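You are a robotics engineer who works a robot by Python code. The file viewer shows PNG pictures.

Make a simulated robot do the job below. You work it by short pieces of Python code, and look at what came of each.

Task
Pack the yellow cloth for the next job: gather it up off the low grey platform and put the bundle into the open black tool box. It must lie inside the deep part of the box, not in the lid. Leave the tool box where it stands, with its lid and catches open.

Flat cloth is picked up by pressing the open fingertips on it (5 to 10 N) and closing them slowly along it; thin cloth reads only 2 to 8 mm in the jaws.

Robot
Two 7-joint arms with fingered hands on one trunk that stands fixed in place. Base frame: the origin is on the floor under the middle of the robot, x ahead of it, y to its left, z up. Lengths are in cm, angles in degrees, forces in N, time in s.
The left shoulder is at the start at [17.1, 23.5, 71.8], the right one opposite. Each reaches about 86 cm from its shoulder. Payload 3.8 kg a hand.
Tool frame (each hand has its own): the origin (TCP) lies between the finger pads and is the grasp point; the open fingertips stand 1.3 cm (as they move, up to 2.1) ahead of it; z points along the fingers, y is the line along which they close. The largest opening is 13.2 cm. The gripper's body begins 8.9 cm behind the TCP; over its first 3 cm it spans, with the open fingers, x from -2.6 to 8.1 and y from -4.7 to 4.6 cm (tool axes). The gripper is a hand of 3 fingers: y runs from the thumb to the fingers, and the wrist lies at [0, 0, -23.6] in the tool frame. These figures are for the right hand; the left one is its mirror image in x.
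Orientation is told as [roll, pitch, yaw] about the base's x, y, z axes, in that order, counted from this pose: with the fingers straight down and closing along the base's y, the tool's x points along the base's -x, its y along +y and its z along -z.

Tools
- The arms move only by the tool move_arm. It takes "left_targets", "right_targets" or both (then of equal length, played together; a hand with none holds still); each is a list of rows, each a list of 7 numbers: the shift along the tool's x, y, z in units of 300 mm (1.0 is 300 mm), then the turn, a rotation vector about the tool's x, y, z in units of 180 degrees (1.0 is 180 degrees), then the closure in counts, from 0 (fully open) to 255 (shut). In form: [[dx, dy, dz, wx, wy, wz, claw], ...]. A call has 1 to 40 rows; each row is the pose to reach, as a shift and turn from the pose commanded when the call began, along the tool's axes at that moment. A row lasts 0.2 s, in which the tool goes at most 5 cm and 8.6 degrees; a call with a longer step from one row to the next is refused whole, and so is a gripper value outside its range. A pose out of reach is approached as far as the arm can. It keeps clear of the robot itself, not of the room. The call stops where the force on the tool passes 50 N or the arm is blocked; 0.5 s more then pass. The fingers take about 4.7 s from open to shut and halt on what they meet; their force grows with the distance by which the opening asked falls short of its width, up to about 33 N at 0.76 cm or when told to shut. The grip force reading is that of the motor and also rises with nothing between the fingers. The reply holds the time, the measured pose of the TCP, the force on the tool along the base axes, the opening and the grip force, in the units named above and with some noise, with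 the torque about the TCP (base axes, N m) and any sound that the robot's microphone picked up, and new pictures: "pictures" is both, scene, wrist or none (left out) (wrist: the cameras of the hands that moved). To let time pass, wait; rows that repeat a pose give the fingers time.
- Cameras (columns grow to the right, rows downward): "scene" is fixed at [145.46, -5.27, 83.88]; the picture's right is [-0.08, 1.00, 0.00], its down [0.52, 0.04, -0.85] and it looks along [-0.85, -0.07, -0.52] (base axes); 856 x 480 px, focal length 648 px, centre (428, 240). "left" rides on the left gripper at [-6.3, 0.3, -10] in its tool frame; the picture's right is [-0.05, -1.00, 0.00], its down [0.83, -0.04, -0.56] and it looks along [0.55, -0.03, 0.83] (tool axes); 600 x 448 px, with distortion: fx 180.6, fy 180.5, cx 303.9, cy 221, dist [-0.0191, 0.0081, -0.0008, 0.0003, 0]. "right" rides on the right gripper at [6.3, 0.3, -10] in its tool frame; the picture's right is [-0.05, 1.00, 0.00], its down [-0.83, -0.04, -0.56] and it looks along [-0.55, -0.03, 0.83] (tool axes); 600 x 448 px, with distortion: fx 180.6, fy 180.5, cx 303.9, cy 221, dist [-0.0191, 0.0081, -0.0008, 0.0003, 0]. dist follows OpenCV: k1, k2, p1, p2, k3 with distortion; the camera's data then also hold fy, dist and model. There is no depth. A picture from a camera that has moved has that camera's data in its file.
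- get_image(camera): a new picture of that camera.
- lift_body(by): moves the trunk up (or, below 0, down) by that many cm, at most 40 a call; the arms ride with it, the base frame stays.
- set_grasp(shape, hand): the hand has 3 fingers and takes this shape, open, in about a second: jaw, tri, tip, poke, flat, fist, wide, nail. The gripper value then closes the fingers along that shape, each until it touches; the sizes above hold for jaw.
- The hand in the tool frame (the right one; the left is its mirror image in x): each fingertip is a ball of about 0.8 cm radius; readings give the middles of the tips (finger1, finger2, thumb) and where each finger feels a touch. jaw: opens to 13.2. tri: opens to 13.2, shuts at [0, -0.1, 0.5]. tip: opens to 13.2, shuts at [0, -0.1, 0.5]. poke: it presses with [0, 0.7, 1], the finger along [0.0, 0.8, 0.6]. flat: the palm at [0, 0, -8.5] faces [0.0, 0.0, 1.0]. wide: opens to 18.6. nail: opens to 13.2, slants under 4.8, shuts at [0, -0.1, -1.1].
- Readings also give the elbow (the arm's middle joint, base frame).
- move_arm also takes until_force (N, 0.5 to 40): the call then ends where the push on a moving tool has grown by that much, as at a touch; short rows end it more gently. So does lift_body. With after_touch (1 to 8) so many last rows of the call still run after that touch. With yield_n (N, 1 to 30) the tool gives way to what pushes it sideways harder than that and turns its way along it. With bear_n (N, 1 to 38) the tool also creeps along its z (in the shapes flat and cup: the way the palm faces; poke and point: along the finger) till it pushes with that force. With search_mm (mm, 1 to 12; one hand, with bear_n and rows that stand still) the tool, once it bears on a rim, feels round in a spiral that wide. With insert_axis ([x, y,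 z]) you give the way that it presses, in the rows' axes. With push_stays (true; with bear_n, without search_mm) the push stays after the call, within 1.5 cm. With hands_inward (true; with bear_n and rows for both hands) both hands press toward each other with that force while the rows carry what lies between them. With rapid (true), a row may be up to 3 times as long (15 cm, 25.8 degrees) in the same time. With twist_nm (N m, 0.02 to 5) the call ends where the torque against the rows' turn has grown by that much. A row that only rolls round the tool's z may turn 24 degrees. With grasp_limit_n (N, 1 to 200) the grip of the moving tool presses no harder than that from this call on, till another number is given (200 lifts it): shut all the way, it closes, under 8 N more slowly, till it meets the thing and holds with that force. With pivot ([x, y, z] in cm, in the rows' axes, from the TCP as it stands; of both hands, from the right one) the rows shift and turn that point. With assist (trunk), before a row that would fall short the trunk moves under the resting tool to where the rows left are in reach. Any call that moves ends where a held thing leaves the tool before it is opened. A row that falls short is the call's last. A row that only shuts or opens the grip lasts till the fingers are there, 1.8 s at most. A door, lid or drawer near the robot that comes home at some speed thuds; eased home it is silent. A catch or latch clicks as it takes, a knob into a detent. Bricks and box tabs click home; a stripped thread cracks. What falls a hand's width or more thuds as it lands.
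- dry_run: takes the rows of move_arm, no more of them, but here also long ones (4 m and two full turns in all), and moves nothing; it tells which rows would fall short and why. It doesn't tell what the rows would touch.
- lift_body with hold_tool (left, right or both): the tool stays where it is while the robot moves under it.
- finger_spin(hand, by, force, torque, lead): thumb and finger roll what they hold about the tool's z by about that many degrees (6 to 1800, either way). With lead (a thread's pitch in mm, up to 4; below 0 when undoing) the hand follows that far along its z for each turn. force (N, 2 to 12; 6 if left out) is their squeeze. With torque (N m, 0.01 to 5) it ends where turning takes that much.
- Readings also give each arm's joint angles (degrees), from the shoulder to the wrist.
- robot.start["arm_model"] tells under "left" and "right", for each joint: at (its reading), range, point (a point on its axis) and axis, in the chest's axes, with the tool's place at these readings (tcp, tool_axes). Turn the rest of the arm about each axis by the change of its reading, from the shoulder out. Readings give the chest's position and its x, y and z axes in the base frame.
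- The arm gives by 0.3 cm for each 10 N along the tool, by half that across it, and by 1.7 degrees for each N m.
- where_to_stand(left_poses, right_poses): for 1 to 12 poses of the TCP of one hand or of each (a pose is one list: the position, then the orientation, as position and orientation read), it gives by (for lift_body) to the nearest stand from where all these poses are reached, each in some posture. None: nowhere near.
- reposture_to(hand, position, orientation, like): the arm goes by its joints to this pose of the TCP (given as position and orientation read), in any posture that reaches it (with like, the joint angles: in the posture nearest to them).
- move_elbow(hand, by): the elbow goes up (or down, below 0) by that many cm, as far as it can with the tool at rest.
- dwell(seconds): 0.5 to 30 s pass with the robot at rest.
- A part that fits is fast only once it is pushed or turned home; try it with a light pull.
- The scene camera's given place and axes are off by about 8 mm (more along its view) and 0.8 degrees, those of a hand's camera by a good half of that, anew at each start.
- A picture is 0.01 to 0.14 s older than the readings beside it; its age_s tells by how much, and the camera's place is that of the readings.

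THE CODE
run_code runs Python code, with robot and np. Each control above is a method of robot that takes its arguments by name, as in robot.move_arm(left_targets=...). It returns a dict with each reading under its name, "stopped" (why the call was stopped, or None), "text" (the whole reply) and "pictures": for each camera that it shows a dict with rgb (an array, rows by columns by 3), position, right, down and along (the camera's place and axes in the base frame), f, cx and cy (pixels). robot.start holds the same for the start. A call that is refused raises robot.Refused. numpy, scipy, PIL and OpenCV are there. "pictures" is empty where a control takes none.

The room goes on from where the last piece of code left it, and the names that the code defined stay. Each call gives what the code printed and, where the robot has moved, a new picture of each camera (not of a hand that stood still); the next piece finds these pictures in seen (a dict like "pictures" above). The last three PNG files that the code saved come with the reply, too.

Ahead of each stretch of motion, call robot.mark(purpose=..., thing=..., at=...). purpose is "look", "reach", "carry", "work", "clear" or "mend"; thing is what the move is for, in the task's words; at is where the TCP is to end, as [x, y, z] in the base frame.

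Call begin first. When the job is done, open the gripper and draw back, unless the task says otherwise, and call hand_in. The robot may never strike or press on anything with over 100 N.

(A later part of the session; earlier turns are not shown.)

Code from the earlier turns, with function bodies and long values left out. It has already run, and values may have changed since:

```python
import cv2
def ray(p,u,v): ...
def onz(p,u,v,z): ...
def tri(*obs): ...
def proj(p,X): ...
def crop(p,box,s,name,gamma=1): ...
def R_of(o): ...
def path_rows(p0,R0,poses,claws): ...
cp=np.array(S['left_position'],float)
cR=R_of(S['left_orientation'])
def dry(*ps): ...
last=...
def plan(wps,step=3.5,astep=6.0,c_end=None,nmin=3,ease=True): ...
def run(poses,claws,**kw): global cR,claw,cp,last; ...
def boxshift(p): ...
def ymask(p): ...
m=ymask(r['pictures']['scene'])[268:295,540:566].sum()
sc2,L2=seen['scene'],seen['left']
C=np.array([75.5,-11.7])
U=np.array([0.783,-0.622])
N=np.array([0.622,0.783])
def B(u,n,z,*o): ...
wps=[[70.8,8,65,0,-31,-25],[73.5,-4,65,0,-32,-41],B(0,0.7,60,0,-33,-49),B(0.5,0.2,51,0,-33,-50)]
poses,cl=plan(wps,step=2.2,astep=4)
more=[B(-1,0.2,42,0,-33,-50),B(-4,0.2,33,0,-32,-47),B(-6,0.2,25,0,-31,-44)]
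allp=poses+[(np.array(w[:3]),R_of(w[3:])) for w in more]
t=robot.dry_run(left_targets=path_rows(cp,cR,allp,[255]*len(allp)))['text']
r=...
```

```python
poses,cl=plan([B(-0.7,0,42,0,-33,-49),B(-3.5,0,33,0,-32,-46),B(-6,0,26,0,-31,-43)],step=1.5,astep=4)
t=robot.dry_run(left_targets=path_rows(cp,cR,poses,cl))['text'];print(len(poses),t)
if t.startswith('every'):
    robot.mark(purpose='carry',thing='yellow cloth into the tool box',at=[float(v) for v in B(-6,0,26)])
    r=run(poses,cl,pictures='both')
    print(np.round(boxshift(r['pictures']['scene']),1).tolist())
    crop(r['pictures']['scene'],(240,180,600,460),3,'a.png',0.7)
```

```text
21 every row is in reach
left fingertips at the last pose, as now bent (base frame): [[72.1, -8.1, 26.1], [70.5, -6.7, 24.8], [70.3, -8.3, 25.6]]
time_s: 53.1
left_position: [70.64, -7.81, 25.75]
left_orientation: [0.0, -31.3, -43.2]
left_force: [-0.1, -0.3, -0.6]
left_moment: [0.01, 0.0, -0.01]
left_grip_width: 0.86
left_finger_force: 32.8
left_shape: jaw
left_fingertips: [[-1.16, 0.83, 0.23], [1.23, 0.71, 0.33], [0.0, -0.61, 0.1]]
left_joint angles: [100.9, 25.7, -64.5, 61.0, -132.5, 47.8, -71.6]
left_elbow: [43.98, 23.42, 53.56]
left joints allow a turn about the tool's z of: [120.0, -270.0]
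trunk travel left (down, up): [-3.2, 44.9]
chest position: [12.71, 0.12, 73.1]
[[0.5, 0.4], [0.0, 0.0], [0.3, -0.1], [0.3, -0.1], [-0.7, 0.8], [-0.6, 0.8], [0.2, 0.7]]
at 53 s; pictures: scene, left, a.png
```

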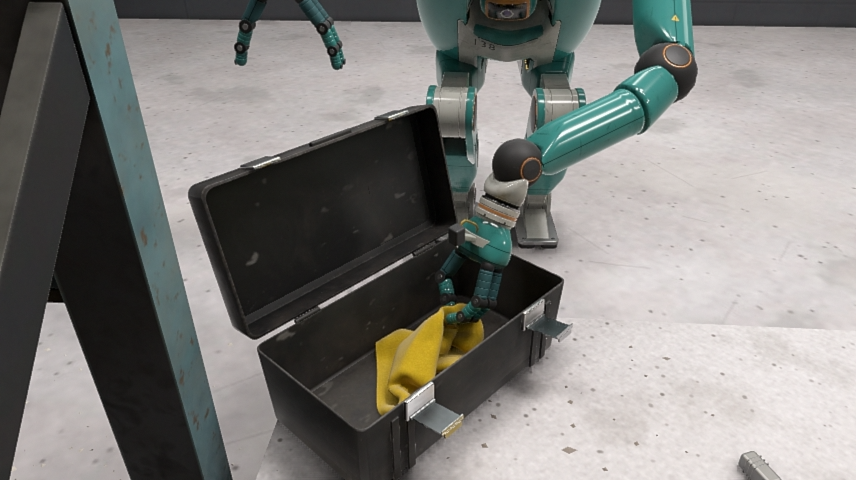

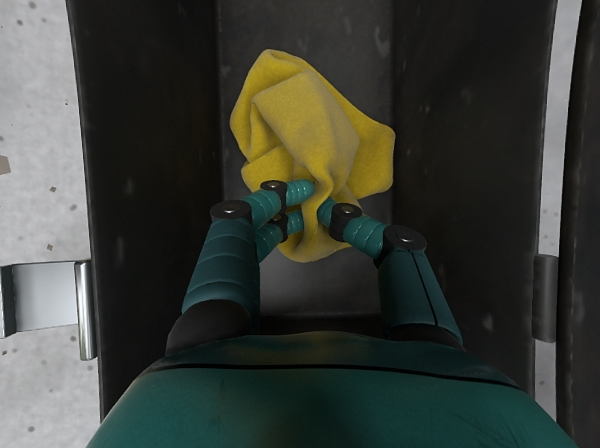

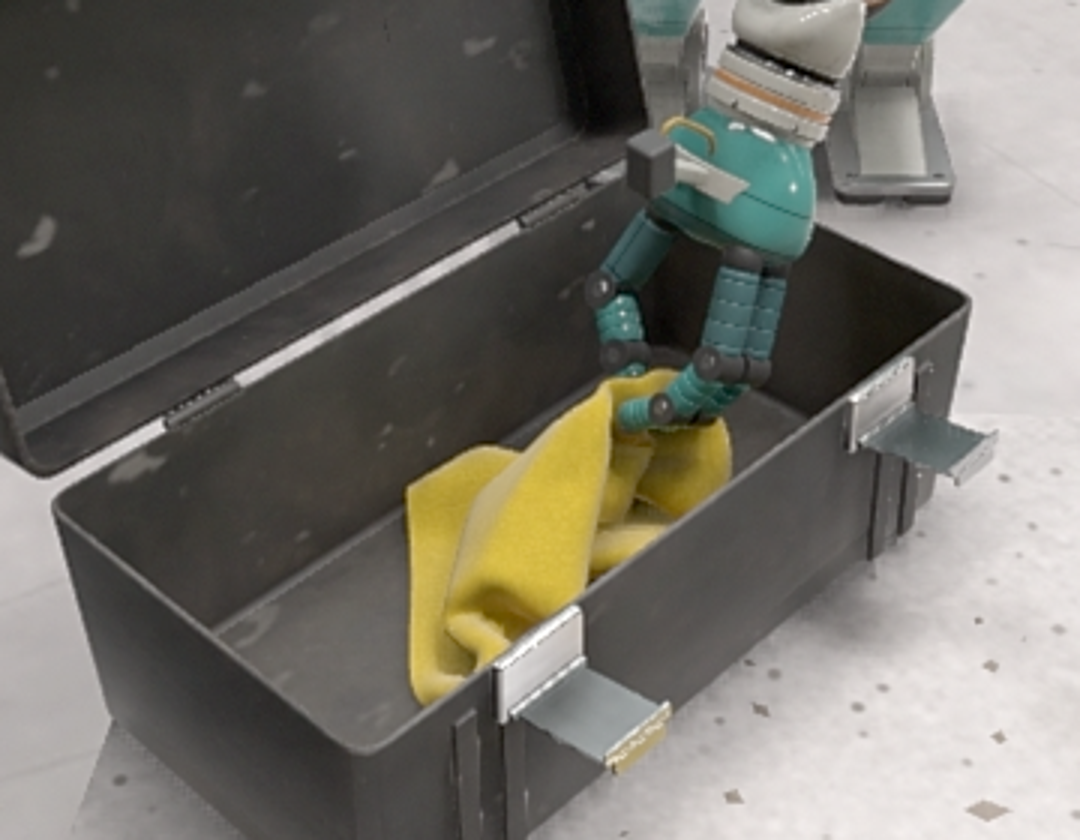

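```python
robot.mark(purpose='clear',thing='yellow cloth in the tool box',at=[62,10,52])
cl=[200,150,110,70]
r=run([(cp,cR)]*len(cl),cl,pictures='both')
crop(r['pictures']['left'],(100,20,500,360),2,'a.png',0.8)
poses,cl=plan([B(-7.5,0.3,36,0,-29,-40),[66.5,-1,46,0,-24,-30],[62,10,52,0,-18,-18]],step=2.5,astep=4)
cl=[70*float(np.clip((46-p[2])/13,0,1)) for p,_ in poses]
t=robot.dry_run(left_targets=path_rows(cp,cR,poses,cl))['text'];print(len(poses),t)
if t.startswith('every') and r['left_grip_width']>5 and not r['stopped']:
    r=run(poses,cl,pictures='both')
    print(np.round(boxshift(r['pictures']['scene']),1).tolist())
    crop(r['pictures']['scene'],(240,180,600,460),3,'b.png',0.7)
```

```text
time_s: 56.2
left_position: [70.64, -7.83, 25.77]
left_orientation: [-0.1, -31.3, -43.2]
left_force: [0.4, -0.1, 0.4]
left_mean force: [-0.07, -0.09, -0.05]
left_moment: [-0.02, -0.01, 0.01]
left_grip_width: 9.5
left_finger_force: 0.0
left_shape: jaw
left_fingertips: [[-1.19, 5.62, 0.6], [1.19, 5.58, 0.57], [0.01, -5.73, 0.43]]
left_joint angles: [100.9, 25.6, -64.5, 61.0, -132.5, 47.8, -71.7]
left_elbow: [43.98, 23.42, 53.56]
left joints allow a turn about the tool's z of: [120.0, -270.0]
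trunk travel left (down, up): [-3.2, 44.9]
chest position: [12.71, 0.12, 73.1]
17 every row is in reach
left fingertips at the last pose, as now bent (base frame): [[64.9, 15.1, 51.5], [62.7, 15.8, 50.7], [60.3, 4.7, 51.3]]
time_s: 60.0
left_position: [61.78, 10.4, 51.64]
left_orientation: [-0.4, -17.9, -17.9]
left_force: [0.0, 0.9, 0.0]
left_moment: [0.02, 0.02, -0.01]
left_grip_width: 13.21
left_finger_force: 0.1
left_shape: jaw
left_fingertips: [[-1.18, 7.43, 0.5], [1.21, 7.37, 0.51], [-0.09, -7.56, 0.43]]
left_joint angles: [109.1, 58.6, -46.5, 112.8, -112.1, 97.7, -36.5]
left_elbow: [44.52, 39.29, 65.34]
left joints allow a turn about the tool's z of: [140.0, -220.0]
trunk travel left (down, up): [-3.2, 44.9]
chest position: [12.71, 0.1, 73.07]
[[0.5, 0.4], [0.0, 0.0], [0.3, -0.1], [0.3, -0.0], [-0.8, 0.8], [-0.6, 0.8], [0.3, 0.5]]
at 60 s; pictures: scene, left, a.png, b.png
```

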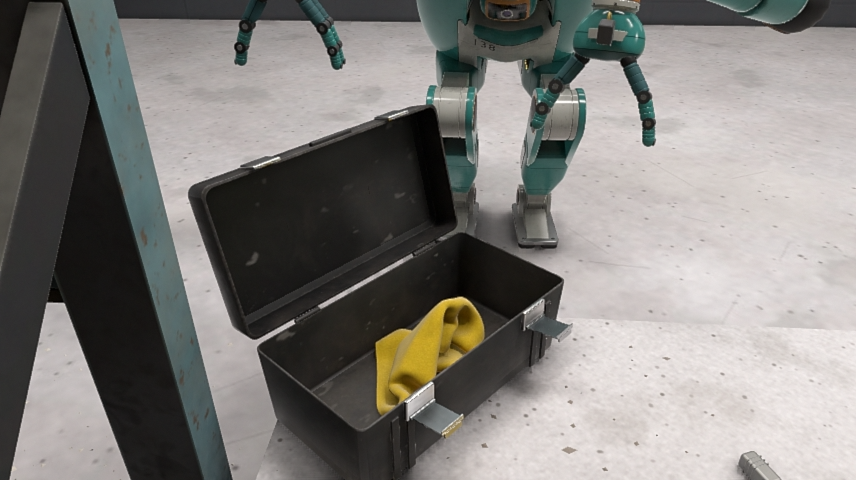

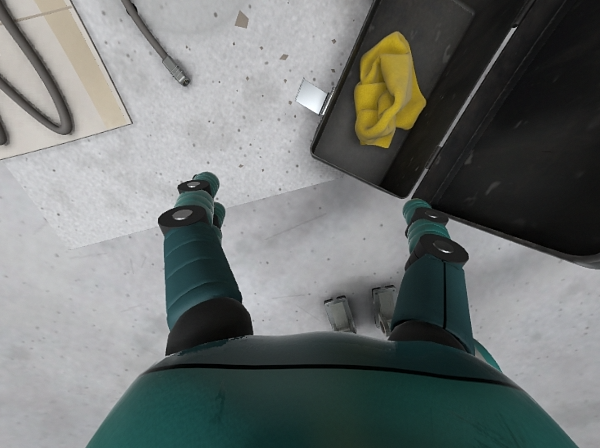

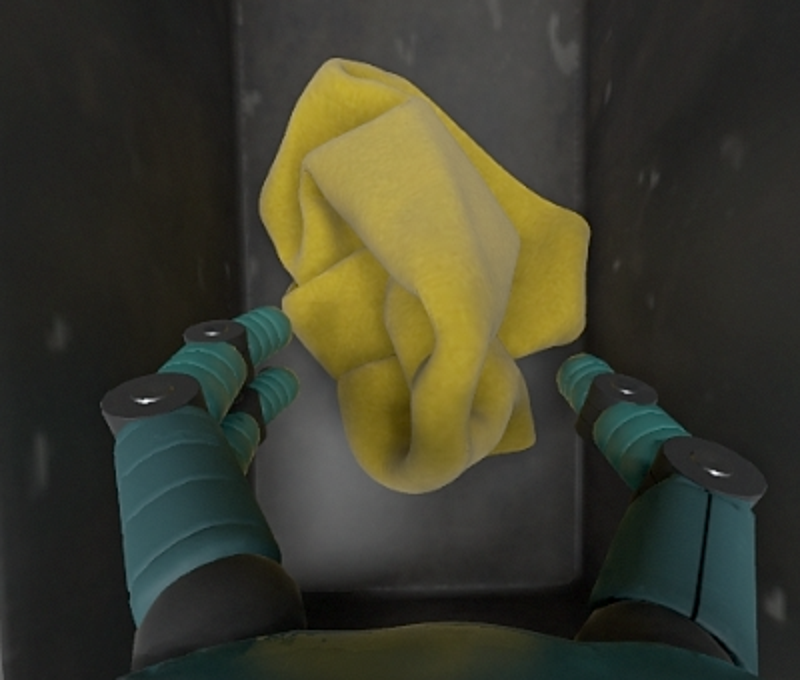

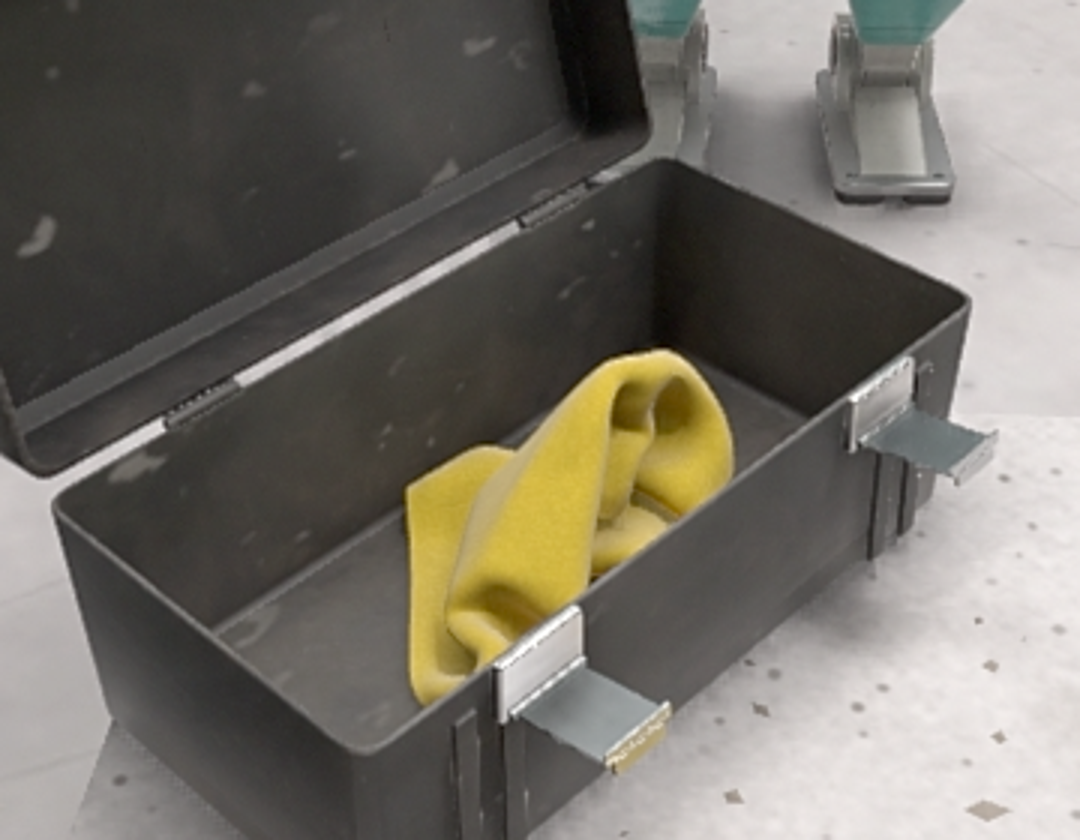

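```python
s3,L3=seen['scene'],seen['left']
crop(L3,(330,10,450,170),6,'a.png',0.9)
for px in [(443,300),(460,296.5)]:
    for z in (26,27,28,29,30):
        X=onz(s3,*px,z); print(px,z,X.round(1),'u,n',((X[:2]-C)@U).round(1),((X[:2]-C)@N).round(1),((proj(L3,X)-[330,10])*6).round(0))
```

```text
(443, 300) 26 [67.8 -9.  26. ] u,n -7.7 -2.7 [[366. 700.]]
(443, 300) 27 [69.1 -8.9 27. ] u,n -6.7 -1.8 [[374. 646.]]
(443, 300) 28 [70.5 -8.9 28. ] u,n -5.7 -0.9 [[383. 588.]]
(443, 300) 29 [71.8 -8.8 29. ] u,n -4.7 -0.0 [[392. 524.]]
(443, 300) 30 [73.2 -8.7 30. ] u,n -3.7 0.9 [[402. 455.]]
(460, 296.5) 26 [66.7 -6.5 26. ] u,n -10.1 -1.4 [[294. 758.]]
(460, 296.5) 27 [68.1 -6.5 27. ] u,n -9.1 -0.5 [[300. 706.]]
(460, 296.5) 28 [69.4 -6.4 28. ] u,n -8.0 0.3 [[307. 649.]]
(460, 296.5) 29 [70.8 -6.4 29. ] u,n -7.0 1.2 [[314. 588.]]
(460, 296.5) 30 [72.2 -6.4 30. ] u,n -5.9 2.1 [[322. 521.]]
at 60 s; pictures: a.png
```

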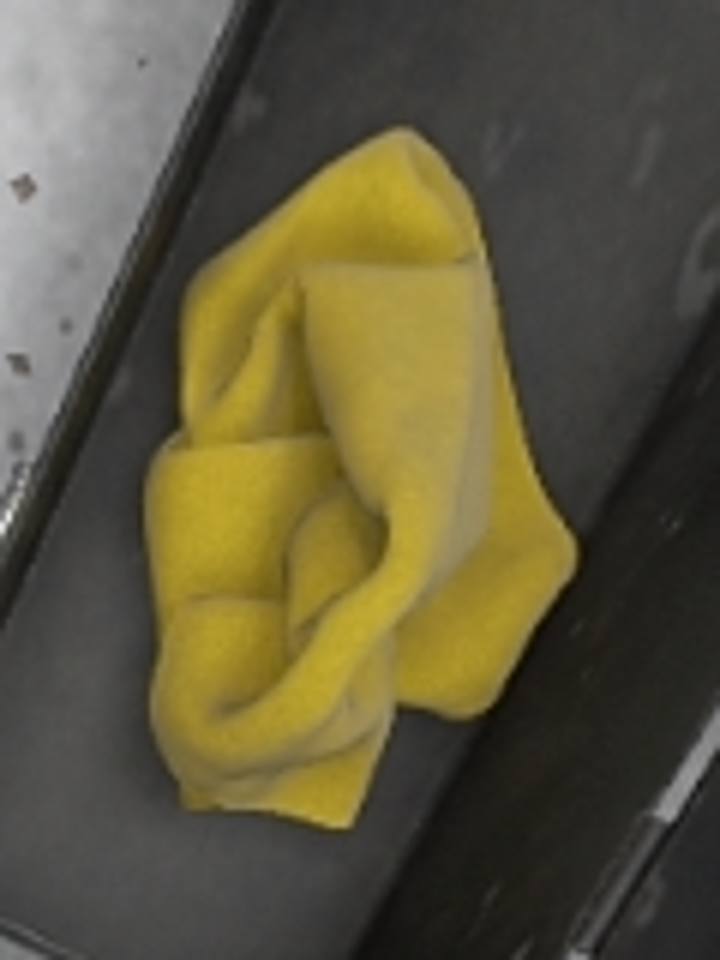

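Request:
hand_in()

```text
Handed in.
```

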